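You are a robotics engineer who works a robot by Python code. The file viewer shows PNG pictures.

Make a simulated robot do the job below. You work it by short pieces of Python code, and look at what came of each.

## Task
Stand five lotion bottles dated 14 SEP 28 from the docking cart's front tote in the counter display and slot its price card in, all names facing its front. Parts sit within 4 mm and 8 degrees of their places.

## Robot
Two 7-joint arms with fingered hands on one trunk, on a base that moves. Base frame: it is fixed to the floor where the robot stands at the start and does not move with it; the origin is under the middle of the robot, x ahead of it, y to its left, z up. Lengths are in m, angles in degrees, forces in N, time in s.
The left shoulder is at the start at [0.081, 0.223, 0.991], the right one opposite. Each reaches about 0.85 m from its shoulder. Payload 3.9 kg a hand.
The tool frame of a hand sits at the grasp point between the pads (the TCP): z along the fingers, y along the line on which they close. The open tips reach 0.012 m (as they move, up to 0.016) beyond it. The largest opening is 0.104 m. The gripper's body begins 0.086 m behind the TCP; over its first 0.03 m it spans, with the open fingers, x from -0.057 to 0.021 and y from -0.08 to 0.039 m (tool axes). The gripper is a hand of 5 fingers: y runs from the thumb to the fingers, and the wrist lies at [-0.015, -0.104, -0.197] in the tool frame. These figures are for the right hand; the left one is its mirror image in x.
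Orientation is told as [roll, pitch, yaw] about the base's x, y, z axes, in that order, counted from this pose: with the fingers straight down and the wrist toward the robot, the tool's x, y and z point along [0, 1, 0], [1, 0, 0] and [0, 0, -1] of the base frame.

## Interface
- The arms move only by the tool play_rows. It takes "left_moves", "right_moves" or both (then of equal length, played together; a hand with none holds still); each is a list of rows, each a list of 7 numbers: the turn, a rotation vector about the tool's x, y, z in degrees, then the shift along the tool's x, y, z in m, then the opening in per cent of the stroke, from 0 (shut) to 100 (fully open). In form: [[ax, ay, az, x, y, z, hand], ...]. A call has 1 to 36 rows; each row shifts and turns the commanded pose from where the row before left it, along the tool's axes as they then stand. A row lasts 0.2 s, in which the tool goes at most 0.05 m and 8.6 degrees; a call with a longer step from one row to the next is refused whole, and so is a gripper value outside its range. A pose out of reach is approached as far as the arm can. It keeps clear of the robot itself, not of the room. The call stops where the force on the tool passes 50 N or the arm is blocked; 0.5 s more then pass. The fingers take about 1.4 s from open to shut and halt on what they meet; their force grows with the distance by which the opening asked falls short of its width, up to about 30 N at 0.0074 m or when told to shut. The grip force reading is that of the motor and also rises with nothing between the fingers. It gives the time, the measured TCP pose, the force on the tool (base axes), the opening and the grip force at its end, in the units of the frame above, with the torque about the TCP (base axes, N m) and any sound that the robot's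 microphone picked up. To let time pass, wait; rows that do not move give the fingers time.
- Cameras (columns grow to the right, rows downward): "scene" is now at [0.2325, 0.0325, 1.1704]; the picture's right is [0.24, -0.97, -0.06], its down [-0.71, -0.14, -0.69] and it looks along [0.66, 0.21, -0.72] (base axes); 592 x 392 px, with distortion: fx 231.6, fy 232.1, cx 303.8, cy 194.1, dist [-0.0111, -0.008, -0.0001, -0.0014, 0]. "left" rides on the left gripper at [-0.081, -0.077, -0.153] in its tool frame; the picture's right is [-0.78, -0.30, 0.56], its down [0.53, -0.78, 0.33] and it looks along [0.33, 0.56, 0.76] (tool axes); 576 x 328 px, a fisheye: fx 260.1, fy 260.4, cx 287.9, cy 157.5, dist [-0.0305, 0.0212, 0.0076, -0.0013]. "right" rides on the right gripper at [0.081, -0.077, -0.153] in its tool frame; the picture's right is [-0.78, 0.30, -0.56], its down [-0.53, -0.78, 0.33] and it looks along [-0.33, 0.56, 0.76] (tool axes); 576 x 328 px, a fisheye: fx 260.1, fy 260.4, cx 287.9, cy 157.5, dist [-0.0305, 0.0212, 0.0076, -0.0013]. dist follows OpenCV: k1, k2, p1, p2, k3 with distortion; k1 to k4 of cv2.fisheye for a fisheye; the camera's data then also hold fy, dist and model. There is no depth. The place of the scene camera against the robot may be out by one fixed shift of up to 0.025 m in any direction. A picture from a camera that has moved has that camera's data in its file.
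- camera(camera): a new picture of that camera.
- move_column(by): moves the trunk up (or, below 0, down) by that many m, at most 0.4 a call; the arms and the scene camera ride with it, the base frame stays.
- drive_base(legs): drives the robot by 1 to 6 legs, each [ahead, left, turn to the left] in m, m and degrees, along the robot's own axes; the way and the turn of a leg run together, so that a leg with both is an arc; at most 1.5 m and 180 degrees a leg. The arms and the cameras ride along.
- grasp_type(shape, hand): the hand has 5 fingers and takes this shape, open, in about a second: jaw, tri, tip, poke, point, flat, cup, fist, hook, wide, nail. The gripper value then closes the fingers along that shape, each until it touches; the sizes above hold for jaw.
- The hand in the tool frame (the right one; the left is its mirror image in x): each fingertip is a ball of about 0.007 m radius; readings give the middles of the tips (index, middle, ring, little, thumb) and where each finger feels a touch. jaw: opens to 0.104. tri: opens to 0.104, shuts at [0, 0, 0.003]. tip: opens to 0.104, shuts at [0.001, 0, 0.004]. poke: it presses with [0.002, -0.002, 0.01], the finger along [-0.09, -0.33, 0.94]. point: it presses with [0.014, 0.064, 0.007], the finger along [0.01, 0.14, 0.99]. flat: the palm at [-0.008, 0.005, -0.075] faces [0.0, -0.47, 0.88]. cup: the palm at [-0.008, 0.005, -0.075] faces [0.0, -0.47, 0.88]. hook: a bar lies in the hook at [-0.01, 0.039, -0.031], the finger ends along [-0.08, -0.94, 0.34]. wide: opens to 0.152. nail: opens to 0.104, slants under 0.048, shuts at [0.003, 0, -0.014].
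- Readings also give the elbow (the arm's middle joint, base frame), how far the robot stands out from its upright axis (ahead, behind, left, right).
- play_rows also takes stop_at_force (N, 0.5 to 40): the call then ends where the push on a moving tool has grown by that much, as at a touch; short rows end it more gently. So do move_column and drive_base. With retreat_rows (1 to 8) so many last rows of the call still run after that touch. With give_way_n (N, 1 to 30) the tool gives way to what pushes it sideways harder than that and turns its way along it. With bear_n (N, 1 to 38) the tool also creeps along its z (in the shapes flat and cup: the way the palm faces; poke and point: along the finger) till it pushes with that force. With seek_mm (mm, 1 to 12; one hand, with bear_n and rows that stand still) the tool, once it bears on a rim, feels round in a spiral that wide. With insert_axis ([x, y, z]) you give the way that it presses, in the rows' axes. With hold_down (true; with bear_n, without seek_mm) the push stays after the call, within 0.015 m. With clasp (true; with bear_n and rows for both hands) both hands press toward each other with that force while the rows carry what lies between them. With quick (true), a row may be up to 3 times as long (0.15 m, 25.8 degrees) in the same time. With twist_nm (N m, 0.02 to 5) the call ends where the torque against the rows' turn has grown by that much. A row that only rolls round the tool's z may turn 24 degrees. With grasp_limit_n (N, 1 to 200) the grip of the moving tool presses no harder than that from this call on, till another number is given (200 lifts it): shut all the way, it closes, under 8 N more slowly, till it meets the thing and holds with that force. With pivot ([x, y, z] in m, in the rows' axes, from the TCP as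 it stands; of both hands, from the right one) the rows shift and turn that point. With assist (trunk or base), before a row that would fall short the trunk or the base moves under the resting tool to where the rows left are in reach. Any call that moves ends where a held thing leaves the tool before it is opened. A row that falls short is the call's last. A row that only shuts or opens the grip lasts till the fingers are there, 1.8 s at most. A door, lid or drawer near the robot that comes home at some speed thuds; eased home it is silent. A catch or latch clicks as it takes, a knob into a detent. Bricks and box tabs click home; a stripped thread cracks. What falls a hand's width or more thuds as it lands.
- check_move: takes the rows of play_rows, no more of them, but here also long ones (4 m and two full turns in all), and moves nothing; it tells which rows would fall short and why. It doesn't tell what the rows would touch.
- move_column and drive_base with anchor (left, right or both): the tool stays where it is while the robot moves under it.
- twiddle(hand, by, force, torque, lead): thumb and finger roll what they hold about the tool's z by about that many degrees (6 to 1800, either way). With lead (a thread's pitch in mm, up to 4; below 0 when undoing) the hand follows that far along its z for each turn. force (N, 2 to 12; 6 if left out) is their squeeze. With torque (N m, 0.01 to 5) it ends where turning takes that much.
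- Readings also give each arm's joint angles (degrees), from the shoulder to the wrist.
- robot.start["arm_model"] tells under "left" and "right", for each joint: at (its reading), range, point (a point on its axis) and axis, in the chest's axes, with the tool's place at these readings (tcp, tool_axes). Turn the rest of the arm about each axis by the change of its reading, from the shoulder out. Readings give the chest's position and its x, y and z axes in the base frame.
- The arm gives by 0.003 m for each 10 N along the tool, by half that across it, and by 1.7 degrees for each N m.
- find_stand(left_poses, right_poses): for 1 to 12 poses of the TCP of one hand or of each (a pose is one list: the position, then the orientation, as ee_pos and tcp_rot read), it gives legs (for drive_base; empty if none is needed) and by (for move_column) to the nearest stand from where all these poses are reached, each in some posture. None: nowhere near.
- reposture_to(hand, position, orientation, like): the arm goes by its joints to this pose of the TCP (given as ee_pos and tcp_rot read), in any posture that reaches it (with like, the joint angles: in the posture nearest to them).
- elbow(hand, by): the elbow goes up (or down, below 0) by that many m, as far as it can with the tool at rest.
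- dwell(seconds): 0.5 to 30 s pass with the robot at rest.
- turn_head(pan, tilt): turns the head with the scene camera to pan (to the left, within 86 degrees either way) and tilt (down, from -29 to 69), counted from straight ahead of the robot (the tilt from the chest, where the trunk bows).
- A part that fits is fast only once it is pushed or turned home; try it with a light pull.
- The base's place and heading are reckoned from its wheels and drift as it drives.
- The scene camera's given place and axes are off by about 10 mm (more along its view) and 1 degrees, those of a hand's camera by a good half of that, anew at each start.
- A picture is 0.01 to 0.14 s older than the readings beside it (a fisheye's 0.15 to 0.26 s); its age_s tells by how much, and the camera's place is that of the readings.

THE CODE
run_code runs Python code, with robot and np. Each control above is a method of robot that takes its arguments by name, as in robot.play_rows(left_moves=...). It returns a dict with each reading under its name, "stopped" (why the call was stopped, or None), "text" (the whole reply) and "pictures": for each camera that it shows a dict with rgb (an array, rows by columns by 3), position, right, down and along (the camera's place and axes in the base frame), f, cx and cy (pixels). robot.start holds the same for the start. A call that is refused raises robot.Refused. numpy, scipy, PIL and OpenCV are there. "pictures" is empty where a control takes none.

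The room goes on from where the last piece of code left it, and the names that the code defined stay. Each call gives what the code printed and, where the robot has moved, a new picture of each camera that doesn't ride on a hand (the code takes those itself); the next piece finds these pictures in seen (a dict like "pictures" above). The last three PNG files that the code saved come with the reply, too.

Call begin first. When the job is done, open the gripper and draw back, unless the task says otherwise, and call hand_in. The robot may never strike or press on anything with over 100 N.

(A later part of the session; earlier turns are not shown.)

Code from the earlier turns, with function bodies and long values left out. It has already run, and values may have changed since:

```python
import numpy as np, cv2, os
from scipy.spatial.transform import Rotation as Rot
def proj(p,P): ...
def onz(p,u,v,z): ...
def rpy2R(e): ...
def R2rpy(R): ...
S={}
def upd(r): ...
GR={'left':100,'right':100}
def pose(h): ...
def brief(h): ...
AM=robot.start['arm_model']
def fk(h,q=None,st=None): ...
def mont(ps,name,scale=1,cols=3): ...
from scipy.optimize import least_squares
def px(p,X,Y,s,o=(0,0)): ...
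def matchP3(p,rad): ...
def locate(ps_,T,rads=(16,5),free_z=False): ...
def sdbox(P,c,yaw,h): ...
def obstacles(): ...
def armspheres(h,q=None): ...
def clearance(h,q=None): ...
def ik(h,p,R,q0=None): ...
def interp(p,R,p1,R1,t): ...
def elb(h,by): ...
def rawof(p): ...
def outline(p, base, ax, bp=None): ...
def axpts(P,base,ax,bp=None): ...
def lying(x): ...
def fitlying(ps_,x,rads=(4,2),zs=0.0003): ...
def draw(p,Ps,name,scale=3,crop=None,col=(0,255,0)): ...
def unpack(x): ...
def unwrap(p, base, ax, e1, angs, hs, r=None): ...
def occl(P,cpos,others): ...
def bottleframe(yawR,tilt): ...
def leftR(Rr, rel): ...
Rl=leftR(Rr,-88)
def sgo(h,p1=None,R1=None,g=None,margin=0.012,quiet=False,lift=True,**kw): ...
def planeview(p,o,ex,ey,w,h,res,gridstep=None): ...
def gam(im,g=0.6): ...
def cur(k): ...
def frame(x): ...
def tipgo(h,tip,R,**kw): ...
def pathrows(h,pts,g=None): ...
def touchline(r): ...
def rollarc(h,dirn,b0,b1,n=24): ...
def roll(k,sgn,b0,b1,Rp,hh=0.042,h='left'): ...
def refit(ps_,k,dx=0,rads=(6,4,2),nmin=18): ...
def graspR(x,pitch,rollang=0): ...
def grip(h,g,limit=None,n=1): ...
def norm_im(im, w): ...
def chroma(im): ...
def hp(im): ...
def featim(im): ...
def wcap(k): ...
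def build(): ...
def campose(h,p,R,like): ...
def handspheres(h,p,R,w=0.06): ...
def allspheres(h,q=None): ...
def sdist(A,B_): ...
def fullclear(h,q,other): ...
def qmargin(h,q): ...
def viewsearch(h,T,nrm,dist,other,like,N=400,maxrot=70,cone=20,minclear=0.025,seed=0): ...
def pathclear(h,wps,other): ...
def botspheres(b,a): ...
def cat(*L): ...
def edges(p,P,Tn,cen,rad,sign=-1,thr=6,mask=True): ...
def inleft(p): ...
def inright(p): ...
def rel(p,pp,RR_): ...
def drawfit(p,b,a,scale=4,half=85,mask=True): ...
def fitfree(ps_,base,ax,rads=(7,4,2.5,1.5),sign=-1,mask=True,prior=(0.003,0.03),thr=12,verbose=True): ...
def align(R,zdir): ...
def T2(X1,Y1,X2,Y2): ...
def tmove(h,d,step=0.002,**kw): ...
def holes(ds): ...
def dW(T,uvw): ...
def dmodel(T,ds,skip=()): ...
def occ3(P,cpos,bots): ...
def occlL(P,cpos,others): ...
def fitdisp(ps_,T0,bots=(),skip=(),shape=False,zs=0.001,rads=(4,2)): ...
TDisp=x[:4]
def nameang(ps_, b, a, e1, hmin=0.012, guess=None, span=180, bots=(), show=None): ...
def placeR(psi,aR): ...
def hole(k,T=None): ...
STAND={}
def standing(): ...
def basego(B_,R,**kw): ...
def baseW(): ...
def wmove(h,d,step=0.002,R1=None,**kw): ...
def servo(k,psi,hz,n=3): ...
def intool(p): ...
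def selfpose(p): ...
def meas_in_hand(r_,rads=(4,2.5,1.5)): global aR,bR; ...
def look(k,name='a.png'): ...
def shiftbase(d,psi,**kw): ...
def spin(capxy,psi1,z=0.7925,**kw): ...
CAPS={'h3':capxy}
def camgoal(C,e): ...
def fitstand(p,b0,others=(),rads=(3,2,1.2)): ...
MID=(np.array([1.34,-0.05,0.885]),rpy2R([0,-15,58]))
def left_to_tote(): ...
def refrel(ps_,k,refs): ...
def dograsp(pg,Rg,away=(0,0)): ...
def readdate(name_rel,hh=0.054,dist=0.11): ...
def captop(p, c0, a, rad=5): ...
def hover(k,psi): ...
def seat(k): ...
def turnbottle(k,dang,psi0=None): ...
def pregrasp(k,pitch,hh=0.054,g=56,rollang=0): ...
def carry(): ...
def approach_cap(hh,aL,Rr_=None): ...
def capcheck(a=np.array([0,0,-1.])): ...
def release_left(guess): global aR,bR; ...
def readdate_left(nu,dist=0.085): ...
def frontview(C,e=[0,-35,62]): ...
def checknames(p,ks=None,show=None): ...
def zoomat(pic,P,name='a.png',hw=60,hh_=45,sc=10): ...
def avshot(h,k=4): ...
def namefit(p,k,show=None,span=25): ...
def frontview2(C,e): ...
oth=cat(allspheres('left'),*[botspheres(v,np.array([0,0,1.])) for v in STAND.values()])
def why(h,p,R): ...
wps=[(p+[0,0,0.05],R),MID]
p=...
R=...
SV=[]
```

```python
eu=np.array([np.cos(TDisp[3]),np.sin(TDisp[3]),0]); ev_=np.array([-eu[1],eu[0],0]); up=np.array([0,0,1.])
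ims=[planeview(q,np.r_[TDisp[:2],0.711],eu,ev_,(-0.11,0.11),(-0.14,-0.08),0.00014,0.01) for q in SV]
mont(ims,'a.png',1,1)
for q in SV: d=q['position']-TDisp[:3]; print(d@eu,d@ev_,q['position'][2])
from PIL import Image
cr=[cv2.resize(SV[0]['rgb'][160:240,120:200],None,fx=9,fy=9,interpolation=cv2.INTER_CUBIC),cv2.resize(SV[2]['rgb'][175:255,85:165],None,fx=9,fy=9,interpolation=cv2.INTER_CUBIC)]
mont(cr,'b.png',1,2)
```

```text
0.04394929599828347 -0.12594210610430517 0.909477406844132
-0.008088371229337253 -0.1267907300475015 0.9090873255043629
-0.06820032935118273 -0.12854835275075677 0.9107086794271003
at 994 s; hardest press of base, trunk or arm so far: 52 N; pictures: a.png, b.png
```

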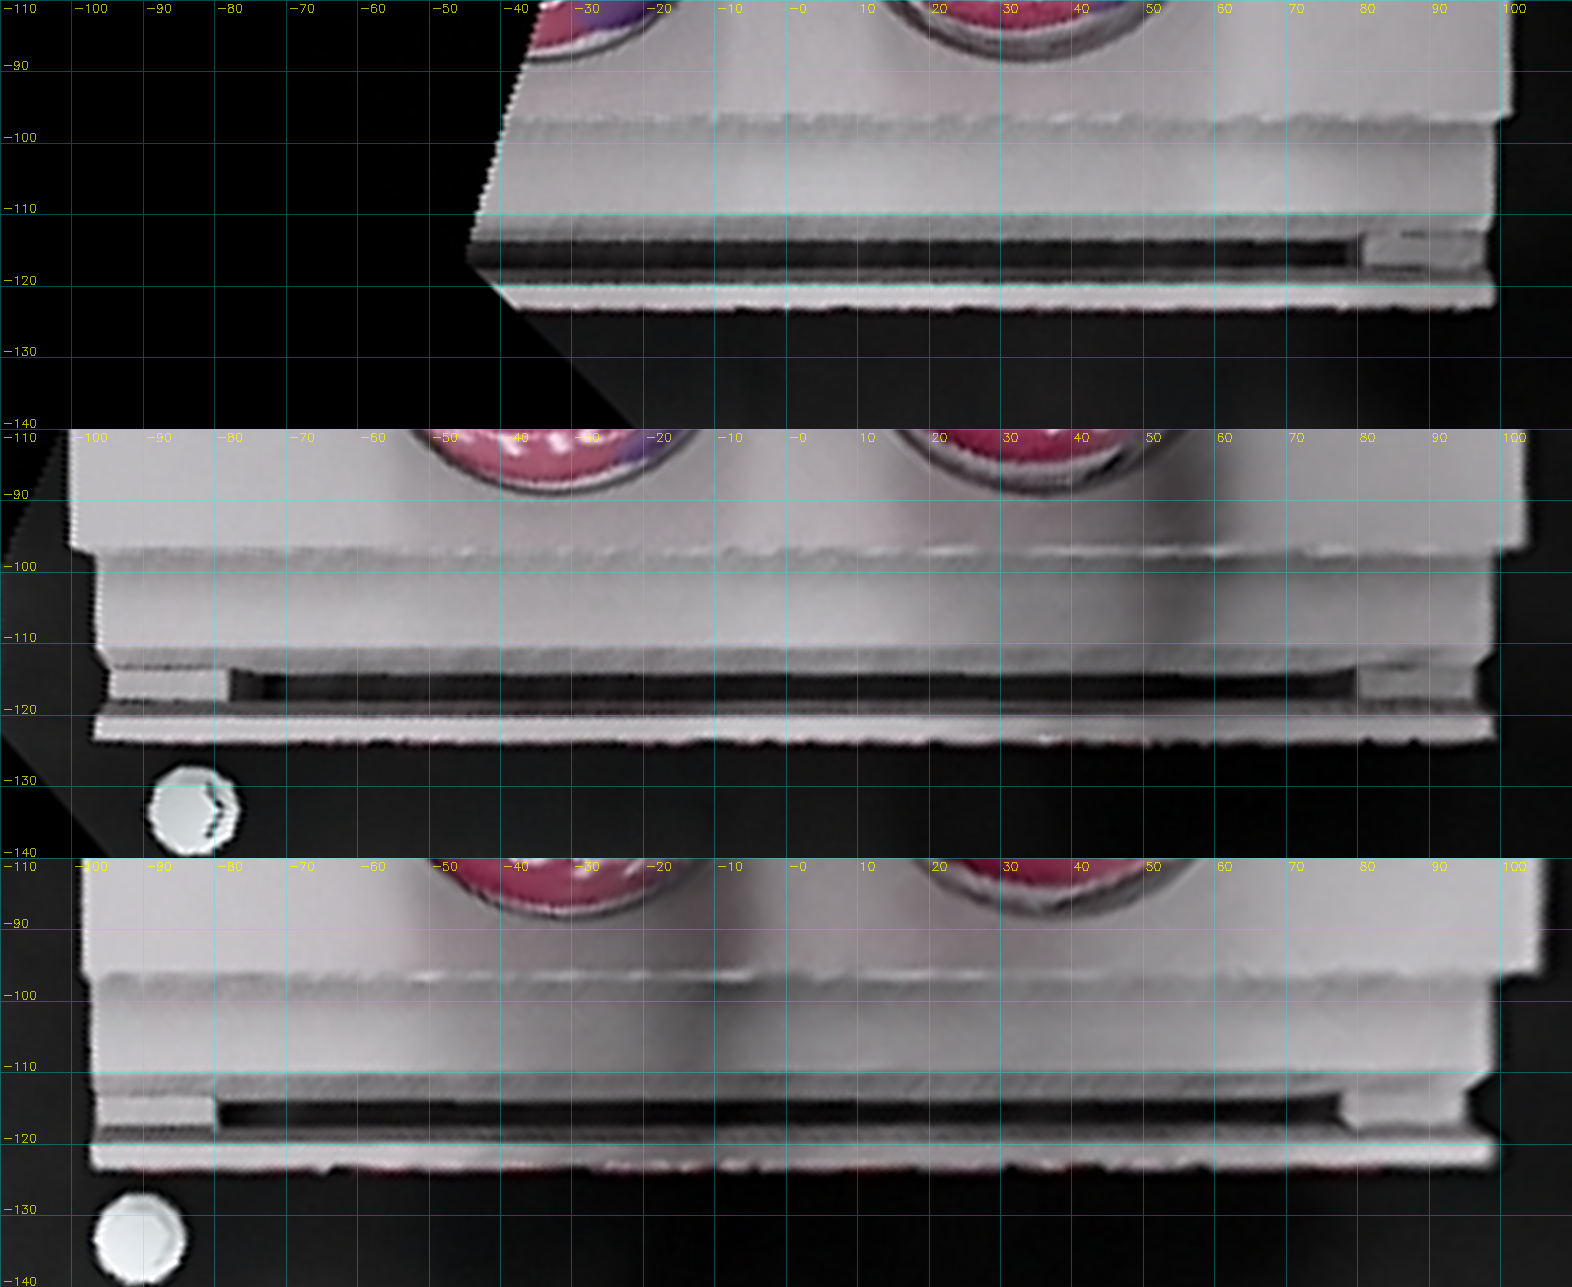

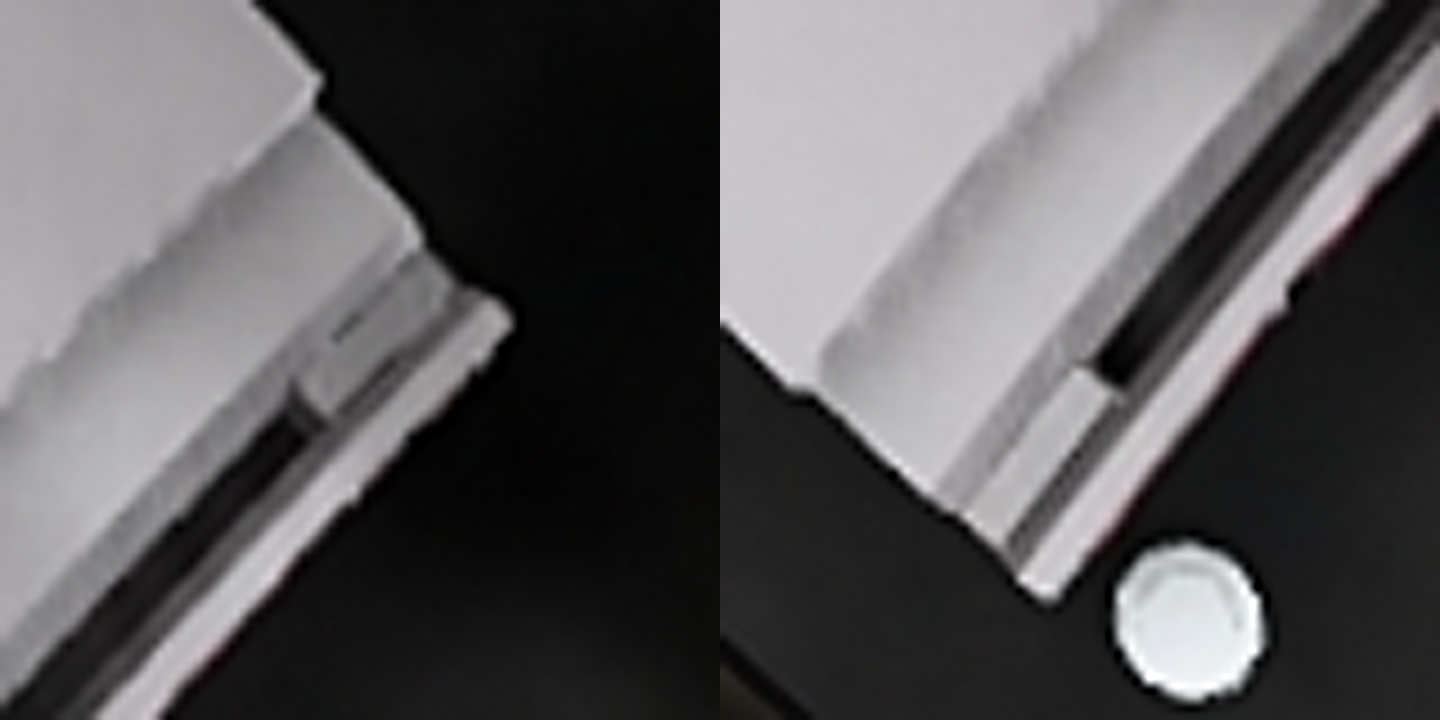

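```python
SLOT=dict(u0=-0.0795,u1=0.0805,v=-0.1152,ztop=0.711,zend=0.706)
p,R=pose('right'); sgo('right',p+[0,-0.01,0.14],R,quiet=True)
cands=[([1.27,0.05,0.87],[0,-10,40]),([1.36,0.10,0.83],[0,-25,75]),([1.34,0.17,0.84],[-10,-30,100]),([1.31,0.19,0.85],[-20,-30,115])]
for pv,e in cands:
    Rv=rpy2R(e); pv=np.array(pv); cp=campose('right',pv,Rv,SV[0])
    print(pv,'cam',cp['position'],why('right',pv,Rv),proj(cp,np.array([[1.211,0.08,0.748],[1.2,0.234,0.748],[1.211,0.08,0.69]])).round().tolist())
```

```text
[1.27 0.05 0.87] cam [1.1363 0.0489 1.0134] (np.float64(0.0), (0.1863, 'palm', 'shelf'), np.float64(0.0562), np.float64(0.0523), np.float64(0.1074), array([ 123.,   27., -112.,   89.,   61.,  -62.,   80.])) [[165.0, 236.0], [113.0, 114.0], [156.0, 245.0]]
[1.36 0.1  0.83] cam [ 1.2424 -0.01    0.9419] (np.float64(0.0001), (0.0909, 'palm', 'shelf'), np.float64(0.0681), np.float64(0.0362), np.float64(0.1201), array([ 113.,   30., -118.,   65.,  102.,  -11.,    6.])) [[67.0, 224.0], [112.0, 103.0], [68.0, 252.0]]
[1.34 0.17 0.84] cam [1.2541 0.0154 0.9246] (np.float64(0.0), (0.1117, 'palm', 'shelf'), np.float64(0.0922), np.float64(0.0768), np.float64(0.12), array([ 110.,   13., -134.,   36.,   24.,   29.,   86.])) [[34.0, 233.0], [133.0, 128.0], [31.0, 262.0]]
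[1.31 0.19 0.85] cam [1.2417 0.0185 0.916 ] (np.float64(0.0), (0.1286, 'fore', 'shelf'), np.float64(0.0837), np.float64(0.0855), np.float64(0.1082), array([ 112.,    7., -145.,   33.,   42.,   37.,   69.])) [[30.0, 229.0], [149.0, 144.0], [18.0, 254.0]]
at 995 s; hardest press of base, trunk or arm so far: 52 N; pictures: scene
```

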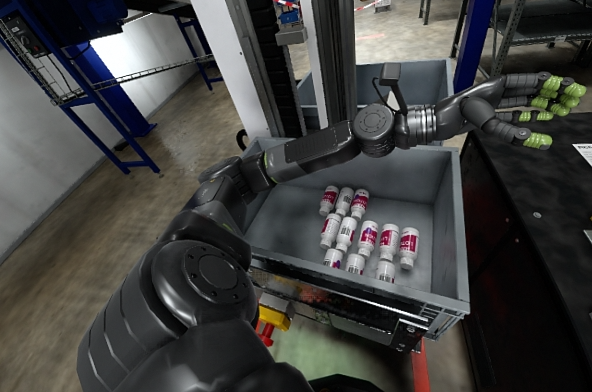

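```python
CV=[]
wps=[(np.array([1.27,-0.10,0.90]),rpy2R([0,-5,30])),(np.array([1.27,0.06,0.875]),rpy2R([0,-10,40])),(np.array([1.35,0.10,0.86]),rpy2R([0,-25,70])),(np.array([1.41,0.11,0.85]),rpy2R([0,-28,80]))]
print([round(pathclear('right',wps[:i+1],oth),3) for i in range(4)])
if pathclear('right',wps,oth)>0.025:
    for i,(p,R) in enumerate(wps):
        sgo('right',p,R,quiet=True)
        if i: upd(robot.dwell(seconds=0.6)); CV.append(avshot('right',2))
    brief('right')
    mont([cv2.resize(q['rgb'][60:300,0:220],None,fx=3,fy=3,interpolation=cv2.INTER_CUBIC) for q in CV],'a.png',1,3)
```

```text
[np.float64(0.076), np.float64(0.057), np.float64(0.042), 0.04]
right t 1005.0 pos [1.4118, 0.1099, 0.8506] rpy [0.3, -28.0, 79.8] F [0.0, -0.4, 0.7] w 0.0404 gf 0.0 J [98.6, 27.9, -84.3, 44.2, 118.3, -29.5, -37.5] elb [1.2351, -0.3379, 0.9841] STOP: None
at 1005 s; hardest press of base, trunk or arm so far: 52 N; pictures: scene, a.png
```

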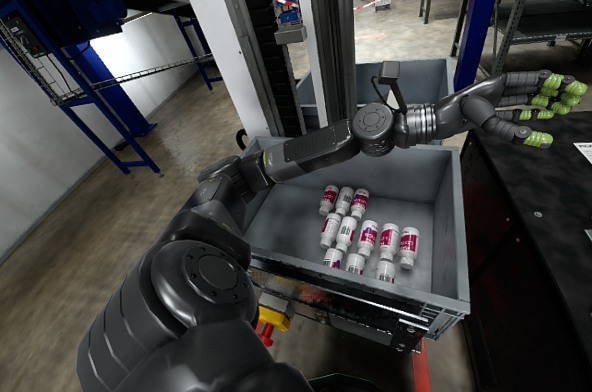

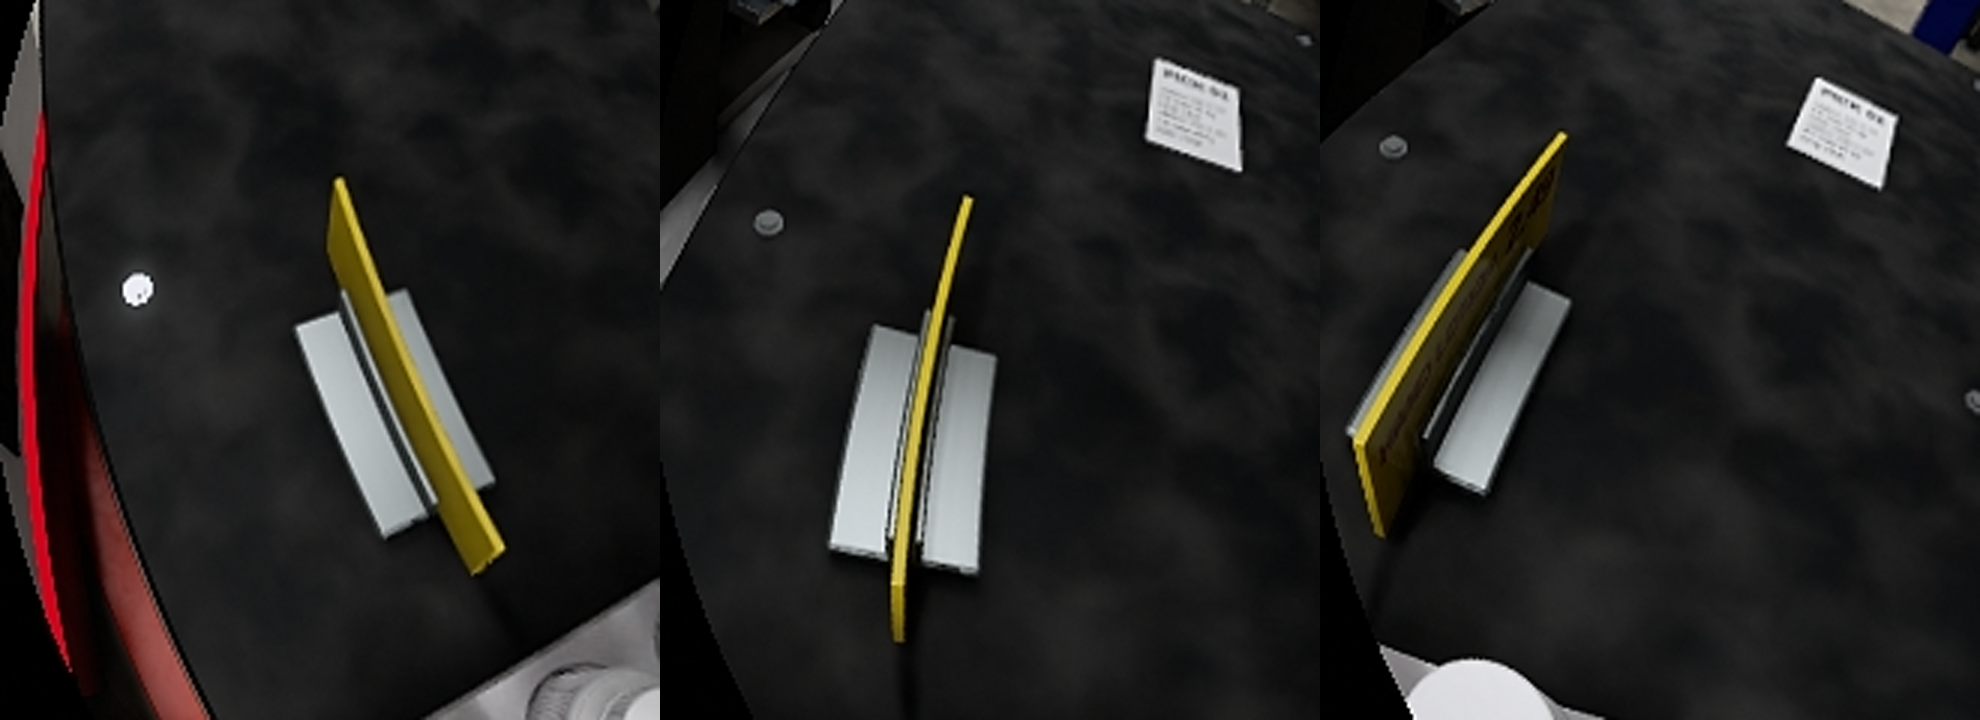

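```python
def pp(i,u,v): return ((u-660*i+0.5)/3-0.5,(v+0.5)/3-0.5+60)
pts={'near top':[(500,548),(899,580),(1359,441)],'far top':[(339,179),(968,198),(1563,134)],'near bot':[(477,573),(898,641),(1380,536)]}
def triN(pics,uvs):
    A=np.zeros((3,3)); bb=np.zeros(3); rays=[]
    for p_,uv in zip(pics,uvs):
        P1=onz(p_,uv,0.3) if False else None
    s=least_squares(lambda X:np.concatenate([proj(p_,X)[0]-np.array(uv) for p_,uv in zip(pics,uvs)]),np.array([1.2,0.1,0.73]))
    return s.x,s.fun.round(1)
CP={}
for k,v in pts.items():
    CP[k],e=triN(CV,[pp(i,*uv) for i,uv in enumerate(v)]); print(k,CP[k],e)
d=CP['far top']-CP['near top']; print(np.linalg.norm(d),np.degrees(np.arctan2(d[1],d[0])))
ec=d/np.linalg.norm(d); nc=np.cross(ec,up)
im=planeview(CV[2],CP['near top']+nc*0.0015,ec,up,(-0.01,0.17),(-0.07,0.01),0.00015,None)
im=(255*(im/255.)**0.5).astype(np.uint8)
im2=planeview(CV[0],CP['near top']-nc*0.0015,ec,up,(-0.01,0.17),(-0.07,0.01),0.00015,0.01)
mont([im,im2],'a.png',1,1)
```

```text
near top [1.2116 0.0856 0.7423] [-0.1  0.1 -0.5  1.2  0.9 -0.9]
far top [1.1995 0.2441 0.7424] [-0.3  0.5 -0.   0.4  0.7 -0.6]
near bot [1.2117 0.0843 0.6874] [-0.3  0.3  0.   0.8  0.5 -0.7]
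0.15893776123241946 94.36078847195142
at 1005 s; hardest press of base, trunk or arm so far: 52 N; pictures: a.png
```

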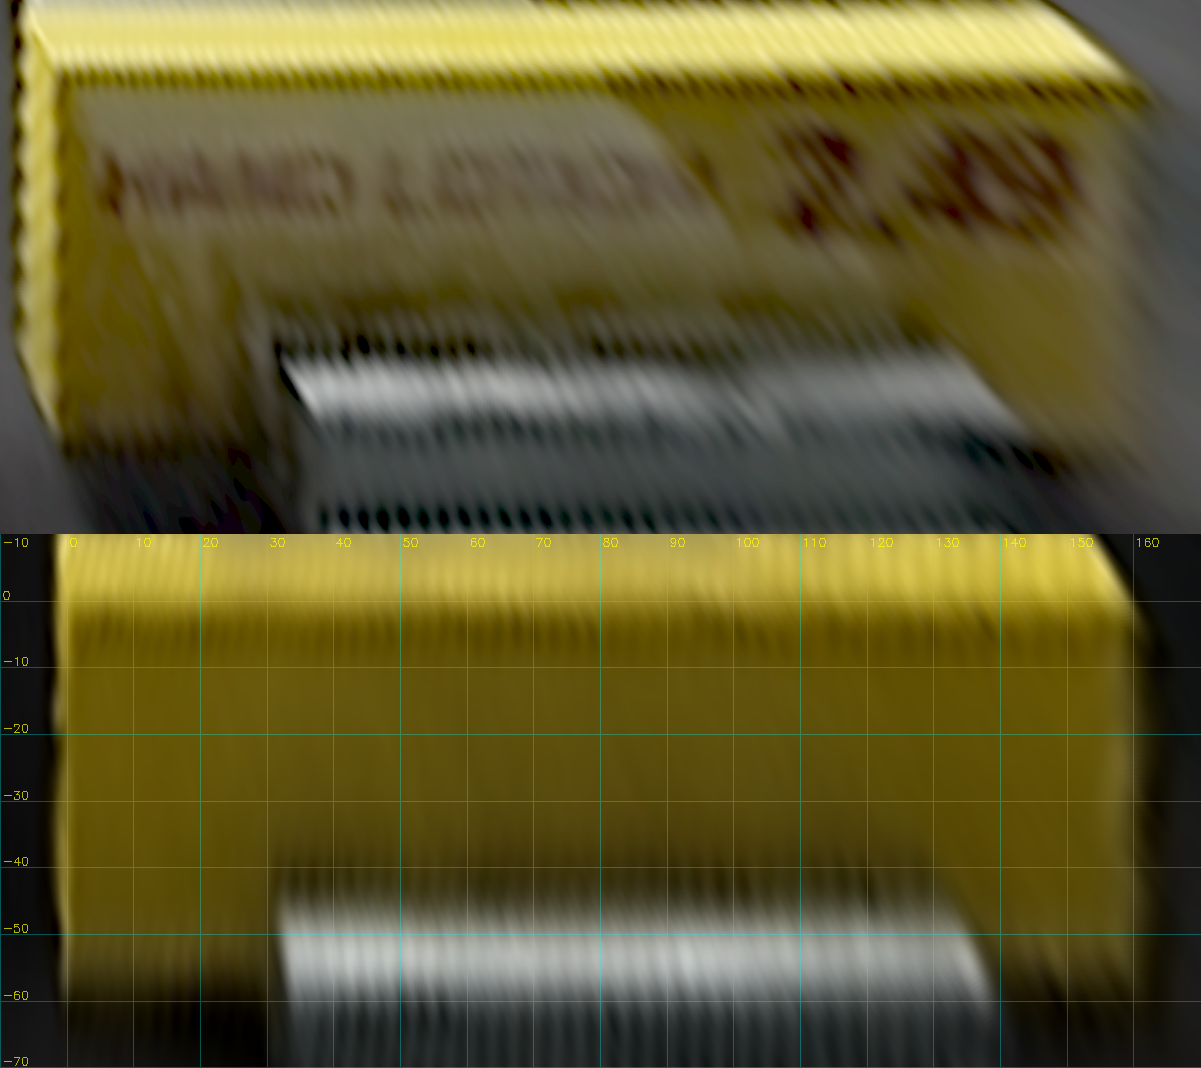

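```python
print(AM['left']['range'])
def Rcard(yaw,sl): return rpy2R([0,0,yaw])@Rot.from_euler('y',sl,degrees=True).as_matrix()
def slotW(u,dv=0,z=0.711): return np.r_[TDisp[:2],0]+eu*u+ev_*(SLOT['v']+dv)+[0,0,z]
bots_=cat(*[botspheres(v,up) for v in STAND.values()])
for sl in (15,20,25,30):
    pg=CP['near top']+ec*0.021-up*0.010
    wps=[(np.array([1.05,0.13,0.97]),Rcard(4.4,sl)),(pg+up*0.12,Rcard(4.4,sl)),(pg,Rcard(4.4,sl)),(pg+up*0.14,Rcard(4.4,sl)),(slotW(-0.058,0,0.88),Rcard(-85.7,sl)),(slotW(-0.058,0,0.733),Rcard(-85.7,sl))]
    p,R=pose('left'); q=None; print('slant',sl)
    for p1,R1 in wps:
        m=9
        for t in np.linspace(0,1,9)[1:]:
            q,e=ik('left',*interp(p,R,p1,R1,t),q); m=min(m,clearance('left',q)[0])
        print('  ',p1,round(e,4),q.round(),'margin',round(qmargin('left',q)),clearance('left',q),round(m,3),'bottles',round(sdist(allspheres('left',q),bots_),3),'elb',fk('left',q)[0][3].round(2)); p,R=p1,R1
```

```text
[[-66.0, 170.0], [-23.0, 147.0], [-147.0, 147.0], [2.0, 144.0], [-164.0, 164.0], [-115.0, 115.0], [-172.0, 172.0]]
slant 15
   [1.05 0.13 0.97] 0.0001 [115.  35. -76.  98.  76. -79.  18.] margin 36 (0.19, 'upper', 'wall_front') 0.108 bottles 0.194 elb [0.67 0.17 1.07]
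   [1.21   0.1065 0.8523] 0.0 [105.   9. -84.  68.  65. -64.  16.] margin 32 (0.1751, 'upper', 'wall_front') 0.175 bottles 0.081 elb [0.81 0.11 1.02]
   [1.21   0.1065 0.7323] 0.0 [ 94.   9. -90.  67.  56. -54.  21.] margin 32 (0.0946, 'palm', 'bench') 0.095 bottles 0.038 elb [0.81 0.1  0.95]
   [1.21   0.1065 0.8723] 0.0 [107.   9. -83.  67.  66. -66.  15.] margin 32 (0.1789, 'upper', 'wall_front') 0.112 bottles 0.093 elb [0.81 0.11 1.03]
   [ 1.1673 -0.111   0.88  ] 0.0001 [ 99.   1. -70.  71. 107. -78. -68.] margin 24 (0.1537, 'upper', 'wall_far') 0.154 bottles 0.066 elb [0.85 0.08 0.99]
   [ 1.1673 -0.111   0.733 ] 0.0 [ 86.   2. -78.  70. 100. -69. -76.] margin 25 (0.0815, 'upper', 'wall_far') 0.082 bottles -0.01 elb [0.83 0.07 0.91]
slant 20
   [1.05 0.13 0.97] 0.0002 [116.  34. -78. 101.  72. -80.  19.] margin 35 (0.1911, 'upper', 'wall_front') 0.11 bottles 0.193 elb [0.68 0.16 1.07]
   [1.21   0.1065 0.8523] 0.0 [105.   9. -86.  70.  60. -66.  18.] margin 32 (0.1764, 'upper', 'wall_front') 0.176 bottles 0.081 elb [0.81 0.11 1.02]
   [1.21   0.1065 0.7323] 0.0 [ 95.   8. -92.  68.  50. -56.  24.] margin 31 (0.0923, 'palm', 'bench') 0.092 bottles 0.03 elb [0.81 0.1  0.96]
   [1.21   0.1065 0.8723] 0.0 [107.   8. -85.  69.  62. -67.  17.] margin 31 (0.1802, 'upper', 'wall_front') 0.11 bottles 0.093 elb [0.81 0.1  1.03]
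   [ 1.1673 -0.111   0.88  ] 0.0001 [ 99.   4. -72.  76. 106. -73. -69.] margin 27 (0.1558, 'upper', 'wall_far') 0.156 bottles 0.066 elb [0.83 0.09 0.99]
   [ 1.1673 -0.111   0.733 ] 0.0 [ 86.   5. -79.  76.  99. -63. -77.] margin 28 (0.0864, 'upper', 'wall_far') 0.086 bottles -0.01 elb [0.82 0.08 0.91]
slant 25
   [1.05 0.13 0.97] 0.0 [117.  34. -80. 103.  68. -81.  20.] margin 34 (0.1921, 'upper', 'wall_front') 0.112 bottles 0.193 elb [0.68 0.16 1.08]
   [1.21   0.1065 0.8523] 0.0 [106.   8. -88.  72.  56. -67.  20.] margin 31 (0.1775, 'upper', 'wall_front') 0.177 bottles 0.081 elb [0.82 0.1  1.02]
   [1.21   0.1065 0.7323] 0.0 [ 95.   7. -94.  70.  45. -58.  27.] margin 30 (0.0896, 'palm', 'bench') 0.09 bottles 0.023 elb [0.82 0.1  0.96]
   [1.21   0.1065 0.8723] 0.0 [108.   7. -87.  71.  58. -68.  19.] margin 30 (0.1813, 'upper', 'wall_front') 0.107 bottles 0.093 elb [0.82 0.1  1.03]
   [ 1.1673 -0.111   0.88  ] 0.0001 [ 99.   7. -74.  81. 106. -67. -69.] margin 30 (0.1595, 'upper', 'wall_front') 0.16 bottles 0.066 elb [0.82 0.1  0.99]
   [ 1.1673 -0.111   0.733 ] 0.0 [ 86.   8. -81.  80.  98. -57. -77.] margin 31 (0.0873, 'fore', 'wall_far') 0.087 bottles -0.011 elb [0.81 0.09 0.91]
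slant 30
   [1.05 0.13 0.97] 0.0 [118.  33. -82. 105.  64. -82.  21.] margin 33 (0.1932, 'upper', 'wall_front') 0.114 bottles 0.193 elb [0.68 0.16 1.08]
   [1.21   0.1065 0.8523] 0.0 [107.   7. -90.  73.  52. -68.  22.] margin 30 (0.1785, 'upper', 'wall_front') 0.178 bottles 0.081 elb [0.82 0.1  1.02]
   [1.21   0.1065 0.7323] 0.0 [ 96.   6. -96.  71.  41. -60.  29.] margin 29 (0.0864, 'palm', 'bench') 0.086 bottles 0.015 elb [0.82 0.09 0.96]
   [1.21   0.1065 0.8723] 0.0 [108.   7. -89.  73.  54. -70.  21.] margin 30 (0.1823, 'upper', 'wall_front') 0.104 bottles 0.093 elb [0.82 0.1  1.03]
   [ 1.1673 -0.111   0.88  ] 0.0001 [100.  10. -76.  86. 105. -61. -70.] margin 33 (0.162, 'upper', 'wall_front') 0.162 bottles 0.066 elb [0.81 0.11 0.99]
   [ 1.1673 -0.111   0.733 ] 0.0 [ 86.  11. -84.  84.  97. -50. -78.] margin 34 (0.0868, 'fore', 'wall_far') 0.087 bottles -0.011 elb [0.79 0.1  0.91]
at 1005 s; hardest press of base, trunk or arm so far: 52 N; pictures: none, as the robot has not moved
```

```python
SL=20; Rk=Rcard(4.4,SL); pg=CP['near top']+ec*0.021-up*0.010
rs=allspheres('right')
wps=[(np.array([0.98,0.15,1.02]),Rl),(np.array([1.05,0.13,0.97]),Rk),(pg+up*0.12,Rk),(pg+up*0.05,Rk)]
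oth=cat(rs,bots_)
print([round(pathclear('left',wps[:i+1],oth),3) for i in range(len(wps))])
q=None;p,R=pose('left')
for p1,R1 in wps:
    for t in np.linspace(0,1,9)[1:]: q,e=ik('left',*interp(p,R,p1,R1,t),q)
    print(p1,'to right arm',round(sdist(allspheres('left',q),rs),3)); p,R=p1,R1
sgo('left',*wps[0],quiet=True)
upd(robot.grasp_type(shape='tri',hand='left')); grip('left',30,n=3)
sgo('left',*wps[1]); print(S['left_fingertips'])
```

```text
[0.066, 0.066, np.float64(0.057), np.float64(0.013)]
[0.98 0.15 1.02] to right arm 0.317
[1.05 0.13 0.97] to right arm 0.2
[1.21   0.1065 0.8523] to right arm 0.081
[1.21   0.1065 0.7823] to right arm 0.107
left t 1009.7 pos [0.9796, 0.1523, 1.0217] rpy [-90.5, -14.9, 54.1] F [-0.8, 0.1, 0.1] w 0.0289 gf 0.0 J [56.8, 66.4, -38.5, 115.4, 135.3, -7.8, 21.7] elb [0.4723, 0.1336, 0.9127] STOP: None
[]
left t 1015.4 pos [1.0504, 0.1289, 0.9697] rpy [19.9, -0.3, 4.7] F [0.0, 0.0, 0.8] w 0.0289 gf 0.1 J [119.9, 34.8, -82.2, 101.3, 74.3, -77.3, 20.8] elb [0.6705, 0.1627, 1.0864] STOP: None
   clear (0.1928, 'upper', 'wall_front')
[[-0.0087, 0.0223, 0.0038], [0.0088, 0.0233, 0.0039], [0.0253, -0.0069, -0.0557], [0.0369, -0.0082, -0.0622], [-0.0006, -0.0233, 0.0029]]
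at 1015 s; hardest press of base, trunk or arm so far: 52 N; pictures: scene
```

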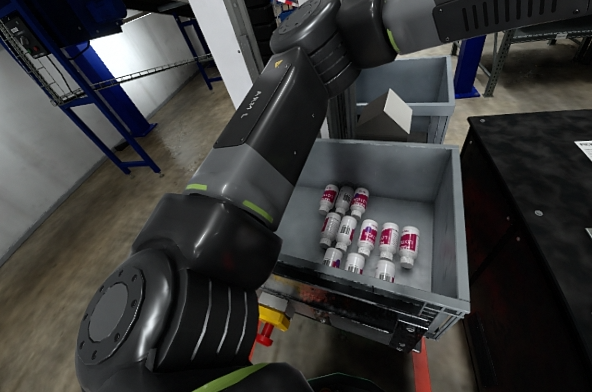

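```python
sgo('left',pg+up*0.13,Rk,quiet=True); sgo('left',pg+up*0.035,Rk,step=0.012,stop_at_force=4); upd(robot.dwell(seconds=0.6))
upd(robot.turn_head(pan=10,tilt=45))
CL,CH=0.159,0.055
def cardpts(c0,e1,e2,n_=14):  # c0 near top corner, e1 along, e2 up
    t=np.linspace(0,1,n_)[:,None]
    return np.r_[c0+t*CL*e1,c0-CH*e2+t*CL*e1,c0-t[::3]*CH*e2,c0+CL*e1-t[::3]*CH*e2]
def tipsW(h): p,R=pose(h); return p+np.array(S[h+'_fingertips'])[[0,1,4]]@R.T
l_=avshot('left',2); r_=avshot('right',2)
draw(l_,[cardpts(CP['near top'],ec,up),tipsW('left')],'a.png',3,(100,40,500,328))
draw(r_,[cardpts(CP['near top'],ec,up),tipsW('left')],'b.png',4,(0,40,300,328))
```

```text
left t 1022.0 pos [1.2082, 0.1046, 0.7653] rpy [19.8, 0.3, 4.3] F [0.1, -0.2, 0.2] w 0.0289 gf 0.1 J [100.2, 8.9, -94.0, 71.1, 55.3, -57.6, 24.9] elb [0.8122, 0.1065, 0.9912] STOP: None
   clear (0.1277, 'palm', 'bench')
at 1024 s; hardest press of base, trunk or arm so far: 52 N; pictures: scene, a.png, b.png
```

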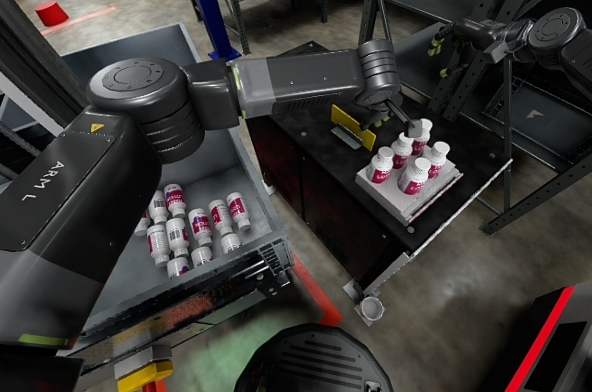

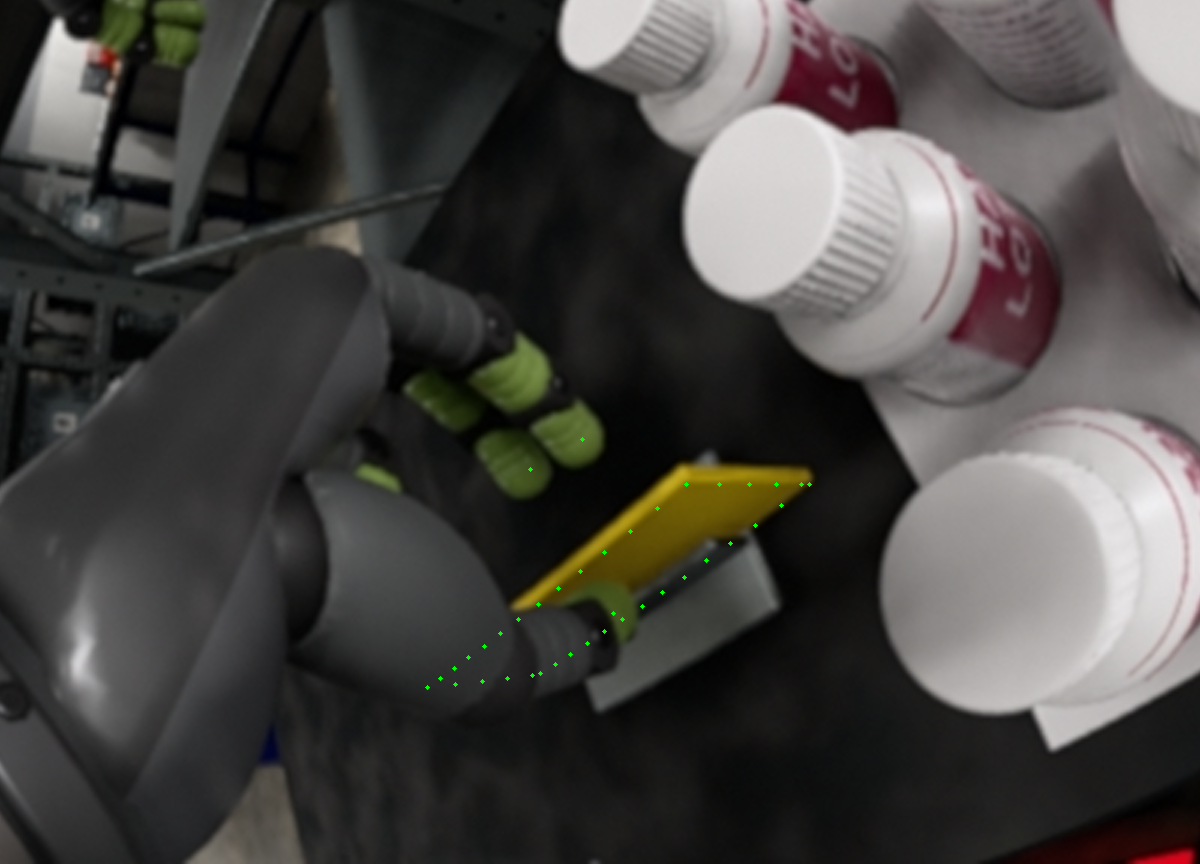

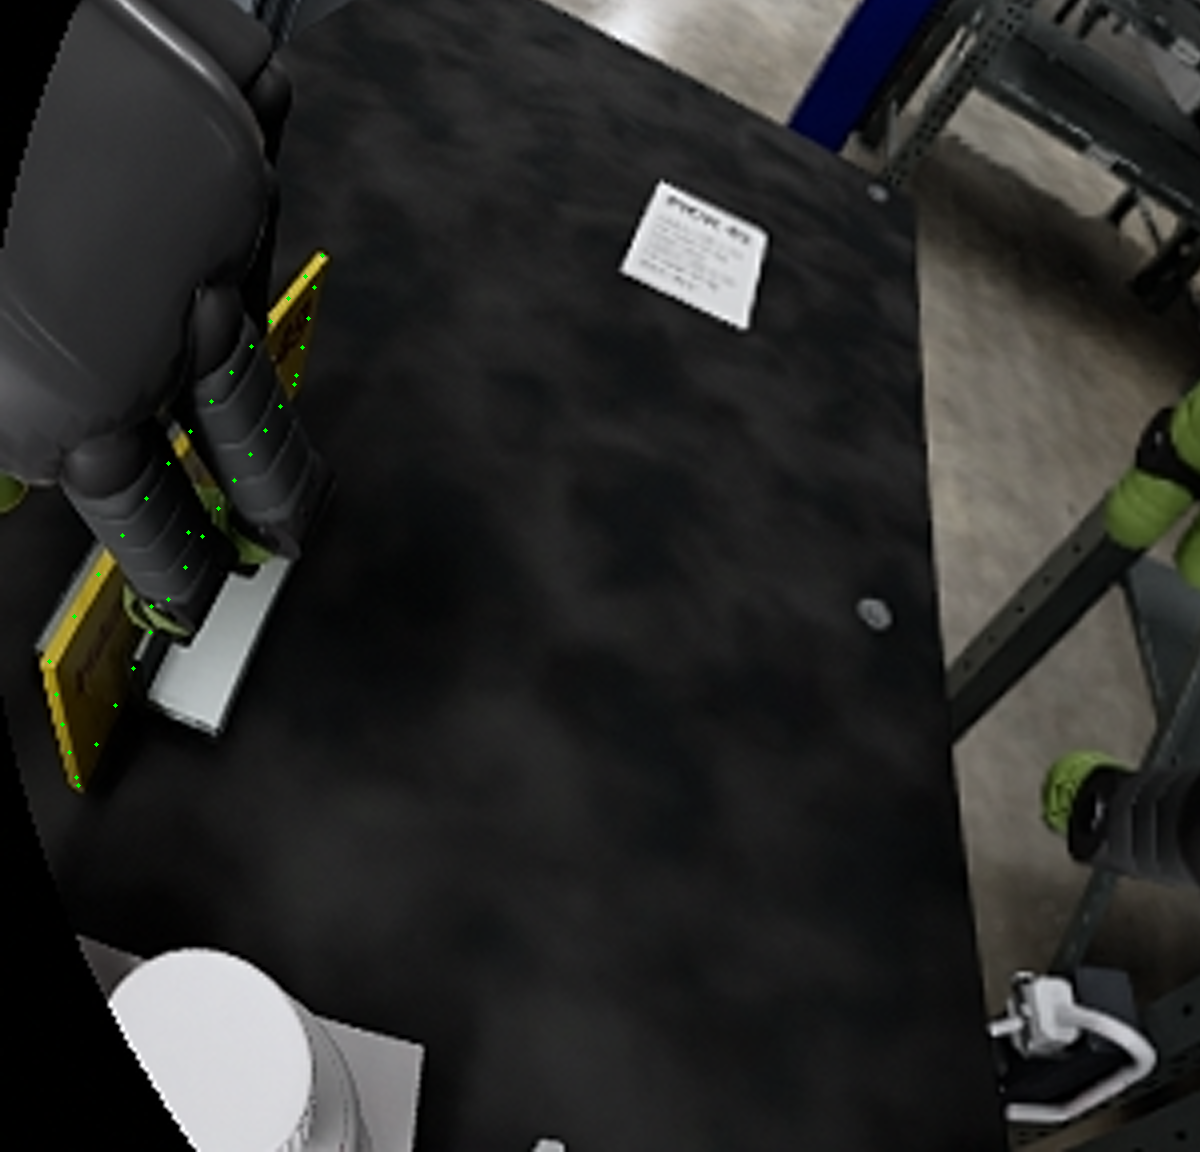

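```python
obs=[px(l_,684,468,3,(100,40))[1:],px(l_,811,474,3,(100,40))[1:]]
s=least_squares(lambda d:np.r_[proj(l_,CP['near top']+d)[0]-obs[0],proj(l_,CP['near top']-up*CH+d)[0]-obs[1],d/0.003],np.zeros(3),x_scale=0.01); dL=s.x; print(dL,dL@nc,s.fun.round(1))
pg2=pg+dL
sgo('left',pg2+up*0.022,Rk,step=0.005,stop_at_force=3,quiet=True)
r=sgo('left',pg2,Rk,step=0.003,stop_at_force=3); print(touchline(r)); upd(robot.dwell(seconds=0.6))
l_=avshot('left',2); r_=avshot('right',2)
draw(l_,[cardpts(CP['near top']+dL,ec,up),tipsW('left')],'a.png',5,(200,100,420,300))
print((tipsW('left')-CP['near top']-dL)@np.stack([ec,nc,up],1))
```

```text
[ 0.0027 -0.0022  0.001 ] 0.002520920038616963 [ 0.6  0.7 -0.8 -0.5  0.9 -0.7  0.3]
left t 1027.1 pos [1.2136, 0.1038, 0.7349] rpy [19.9, -0.2, 4.7] F [0.4, -0.3, -1.0] w 0.0289 gf 0.0 J [97.0, 7.5, -94.9, 68.7, 51.9, -55.3, 26.3] elb [0.8182, 0.1004, 0.9713] STOP: None
   clear (0.0967, 'palm', 'bench')
[]
[[ 0.0137  0.023  -0.0147]
 [ 0.0302  0.0239 -0.0089]
 [ 0.0207 -0.0226 -0.0113]]
at 1028 s; hardest press of base, trunk or arm so far: 52 N; pictures: scene, a.png
```

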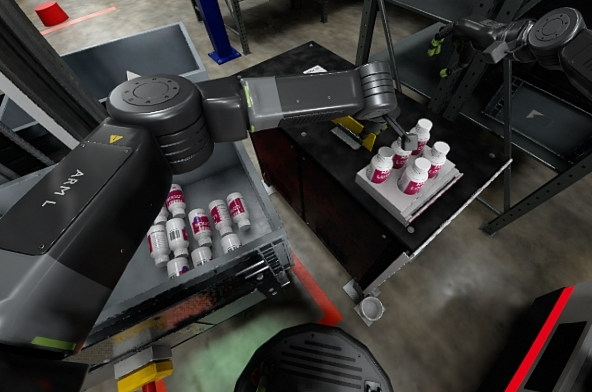

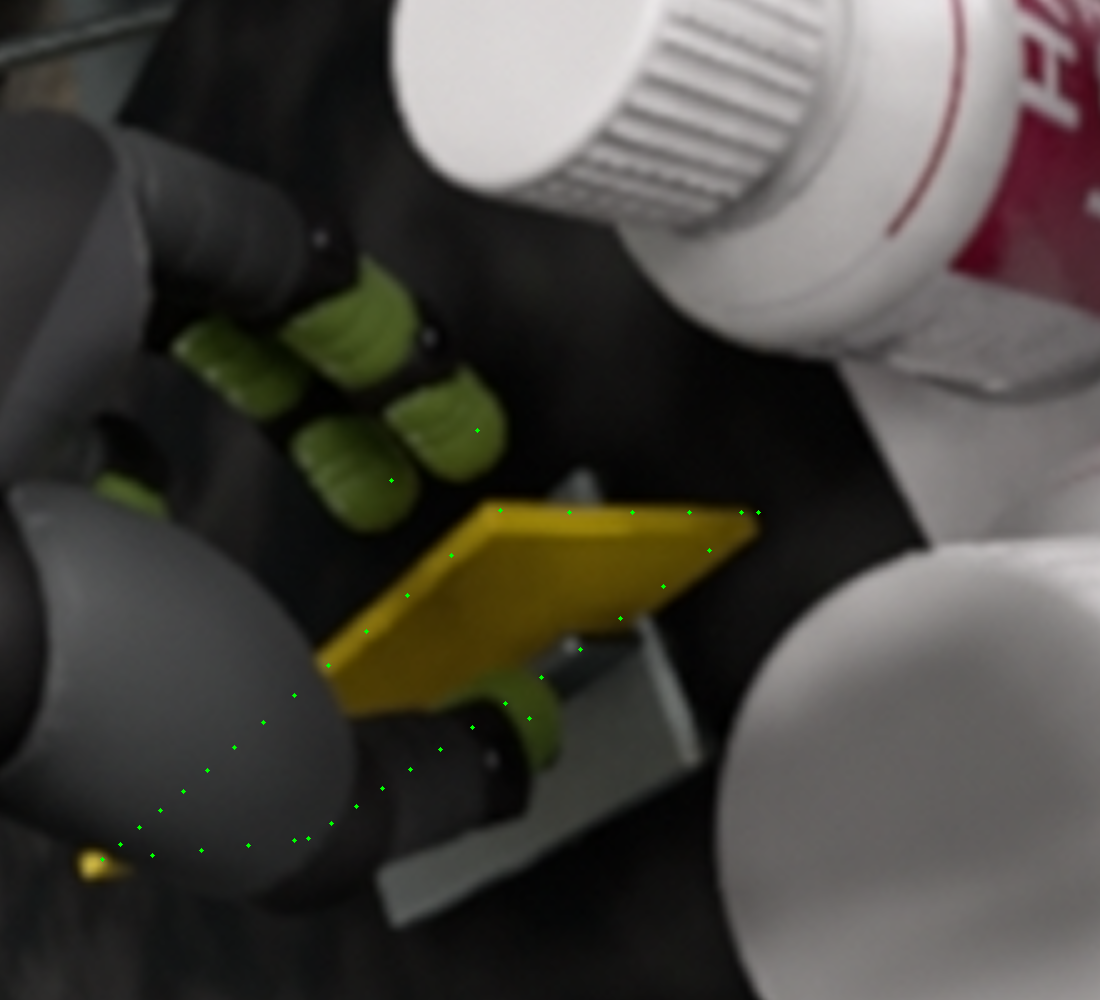

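```python
r=upd(robot.play_rows(left_moves=[[0,0,0,0,0,0,g] for g in (26,22,18,14,11,8,5,2,0,0,0)],grasp_limit_n=20)); GR['left']=0
brief('left'); print(touchline(r)); upd(robot.dwell(seconds=0.6)); print(S['left_mean force'],S['left_fingertips'],[ (k,S[k]) for k in S if 'left' in k and 'torque' in k])
l_=avshot('left',2); r_=avshot('right',2)
draw(l_,[cardpts(CP['near top']+dL,ec,up),tipsW('left')],'a.png',5,(200,100,420,300))
```

```text
left t 1031.2 pos [1.2134, 0.1037, 0.7352] rpy [19.9, -0.2, 4.7] F [0.2, -1.0, 0.5] w 0.0074 gf 19.4 J [97.1, 7.6, -94.9, 68.7, 51.9, -55.3, 26.3] elb [0.8182, 0.1004, 0.9713] STOP: None
['left_touch: [[-0.0068, 0.0033, 0.0026], [0.0101, 0.0034, 0.0023], -, -, [-0.0003, -0.0002, 0.0008]]']
[-0.05, -0.37, 0.48] [[-0.0064, 0.0075, 0.0033], [0.0098, 0.0092, 0.003], [0.0254, -0.0043, -0.0668], [0.0367, -0.0042, -0.0706], [-0.0002, -0.0046, 0.0008]] [('left_ft_torque', [-0.01, 0.0, -0.04])]
at 1032 s; hardest press of base, trunk or arm so far: 52 N; pictures: scene, a.png
```

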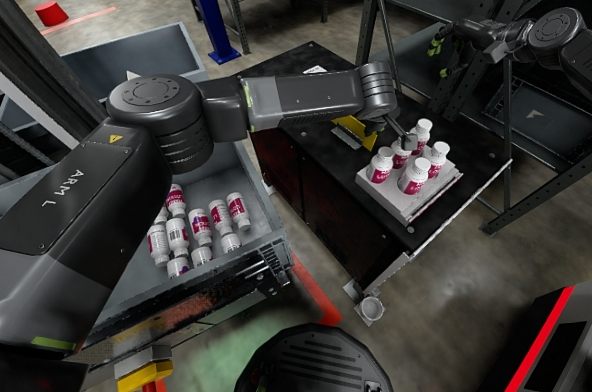

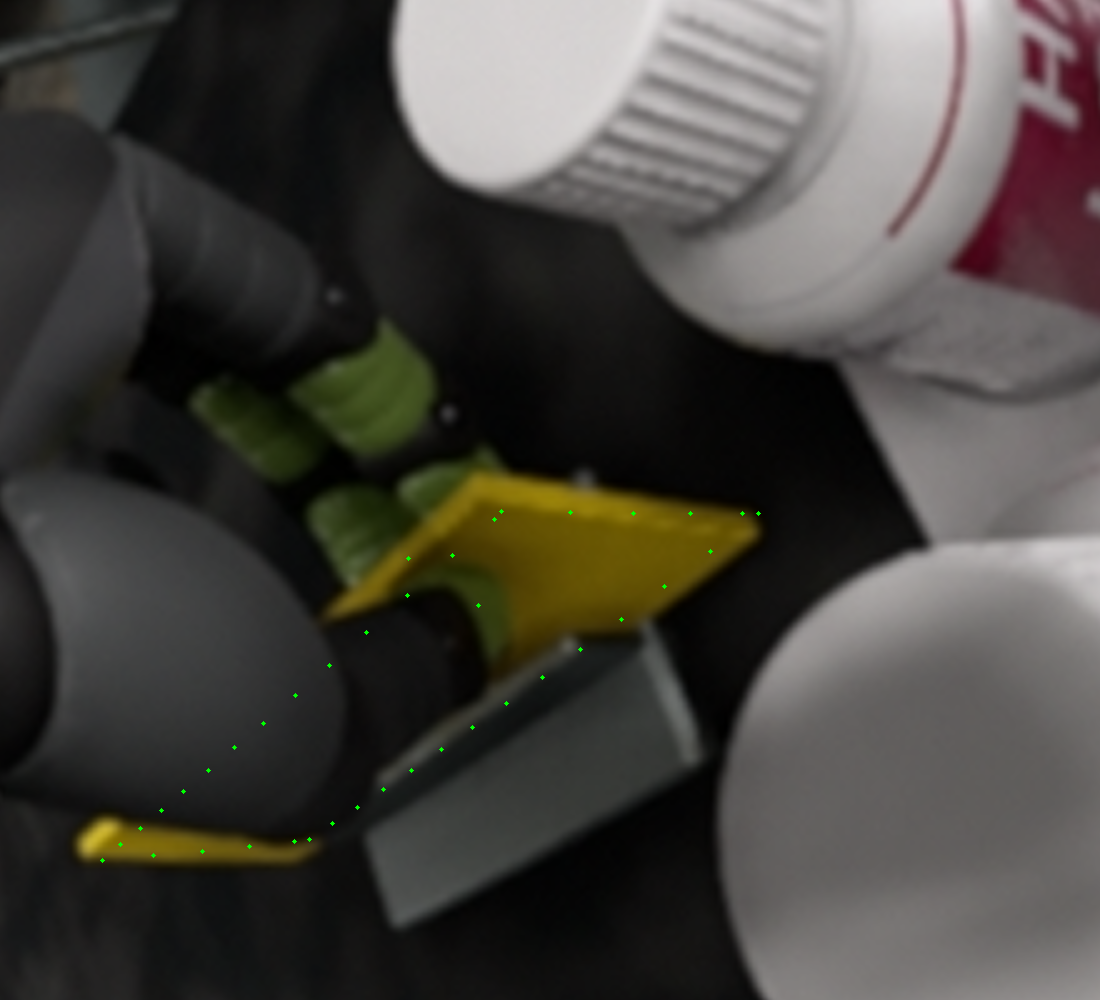

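```python
r=wmove('left',[0,0,0.012],step=0.002,stop_at_force=4); print(touchline(r))
r=wmove('left',[0,0,0.028],step=0.004,stop_at_force=4); print(touchline(r))
upd(robot.dwell(seconds=0.6)); print(S['left_mean force'],S['left_ft_torque'])
l_=avshot('left',2); r_=avshot('right',2)
draw(l_,[cardpts(CP['near top']+dL+up*0.04,ec,up),tipsW('left')],'a.png',5,(200,100,420,300)); draw(r_,[cardpts(CP['near top']+up*0.04,ec,up)],'b.png',4,(0,40,300,328))
```

```text
left t 1033.6 pos [1.2122, 0.1026, 0.7466] rpy [19.9, -0.1, 4.6] F [0.2, 0.0, -0.3] w 0.0073 gf 20.1 J [98.0, 7.9, -94.2, 69.6, 52.7, -56.4, 25.9] elb [0.8151, 0.1027, 0.9762] STOP: None
['left_touch: [[-0.0075, 0.0028, 0.0017], [0.0106, 0.0042, 0.0018], -, -, [-0.0013, 0.0001, 0.0015]]']
left t 1035.6 pos [1.213, 0.1024, 0.7733] rpy [19.9, -0.1, 4.6] F [-0.5, 0.7, 1.0] w 0.0062 gf 19.9 J [100.2, 8.3, -92.5, 70.6, 54.7, -58.8, 24.5] elb [0.8133, 0.1057, 0.9875] STOP: None
['left_touch: [[-0.0092, 0.0027, 0.0031], [0.0096, 0.004, 0.0016], -, -, [-0.0009, 0.0004, 0.0009]]']
[-0.1, 0.09, 0.01] [0.02, 0.04, -0.01]
at 1036 s; hardest press of base, trunk or arm so far: 52 N; pictures: scene, a.png, b.png
```

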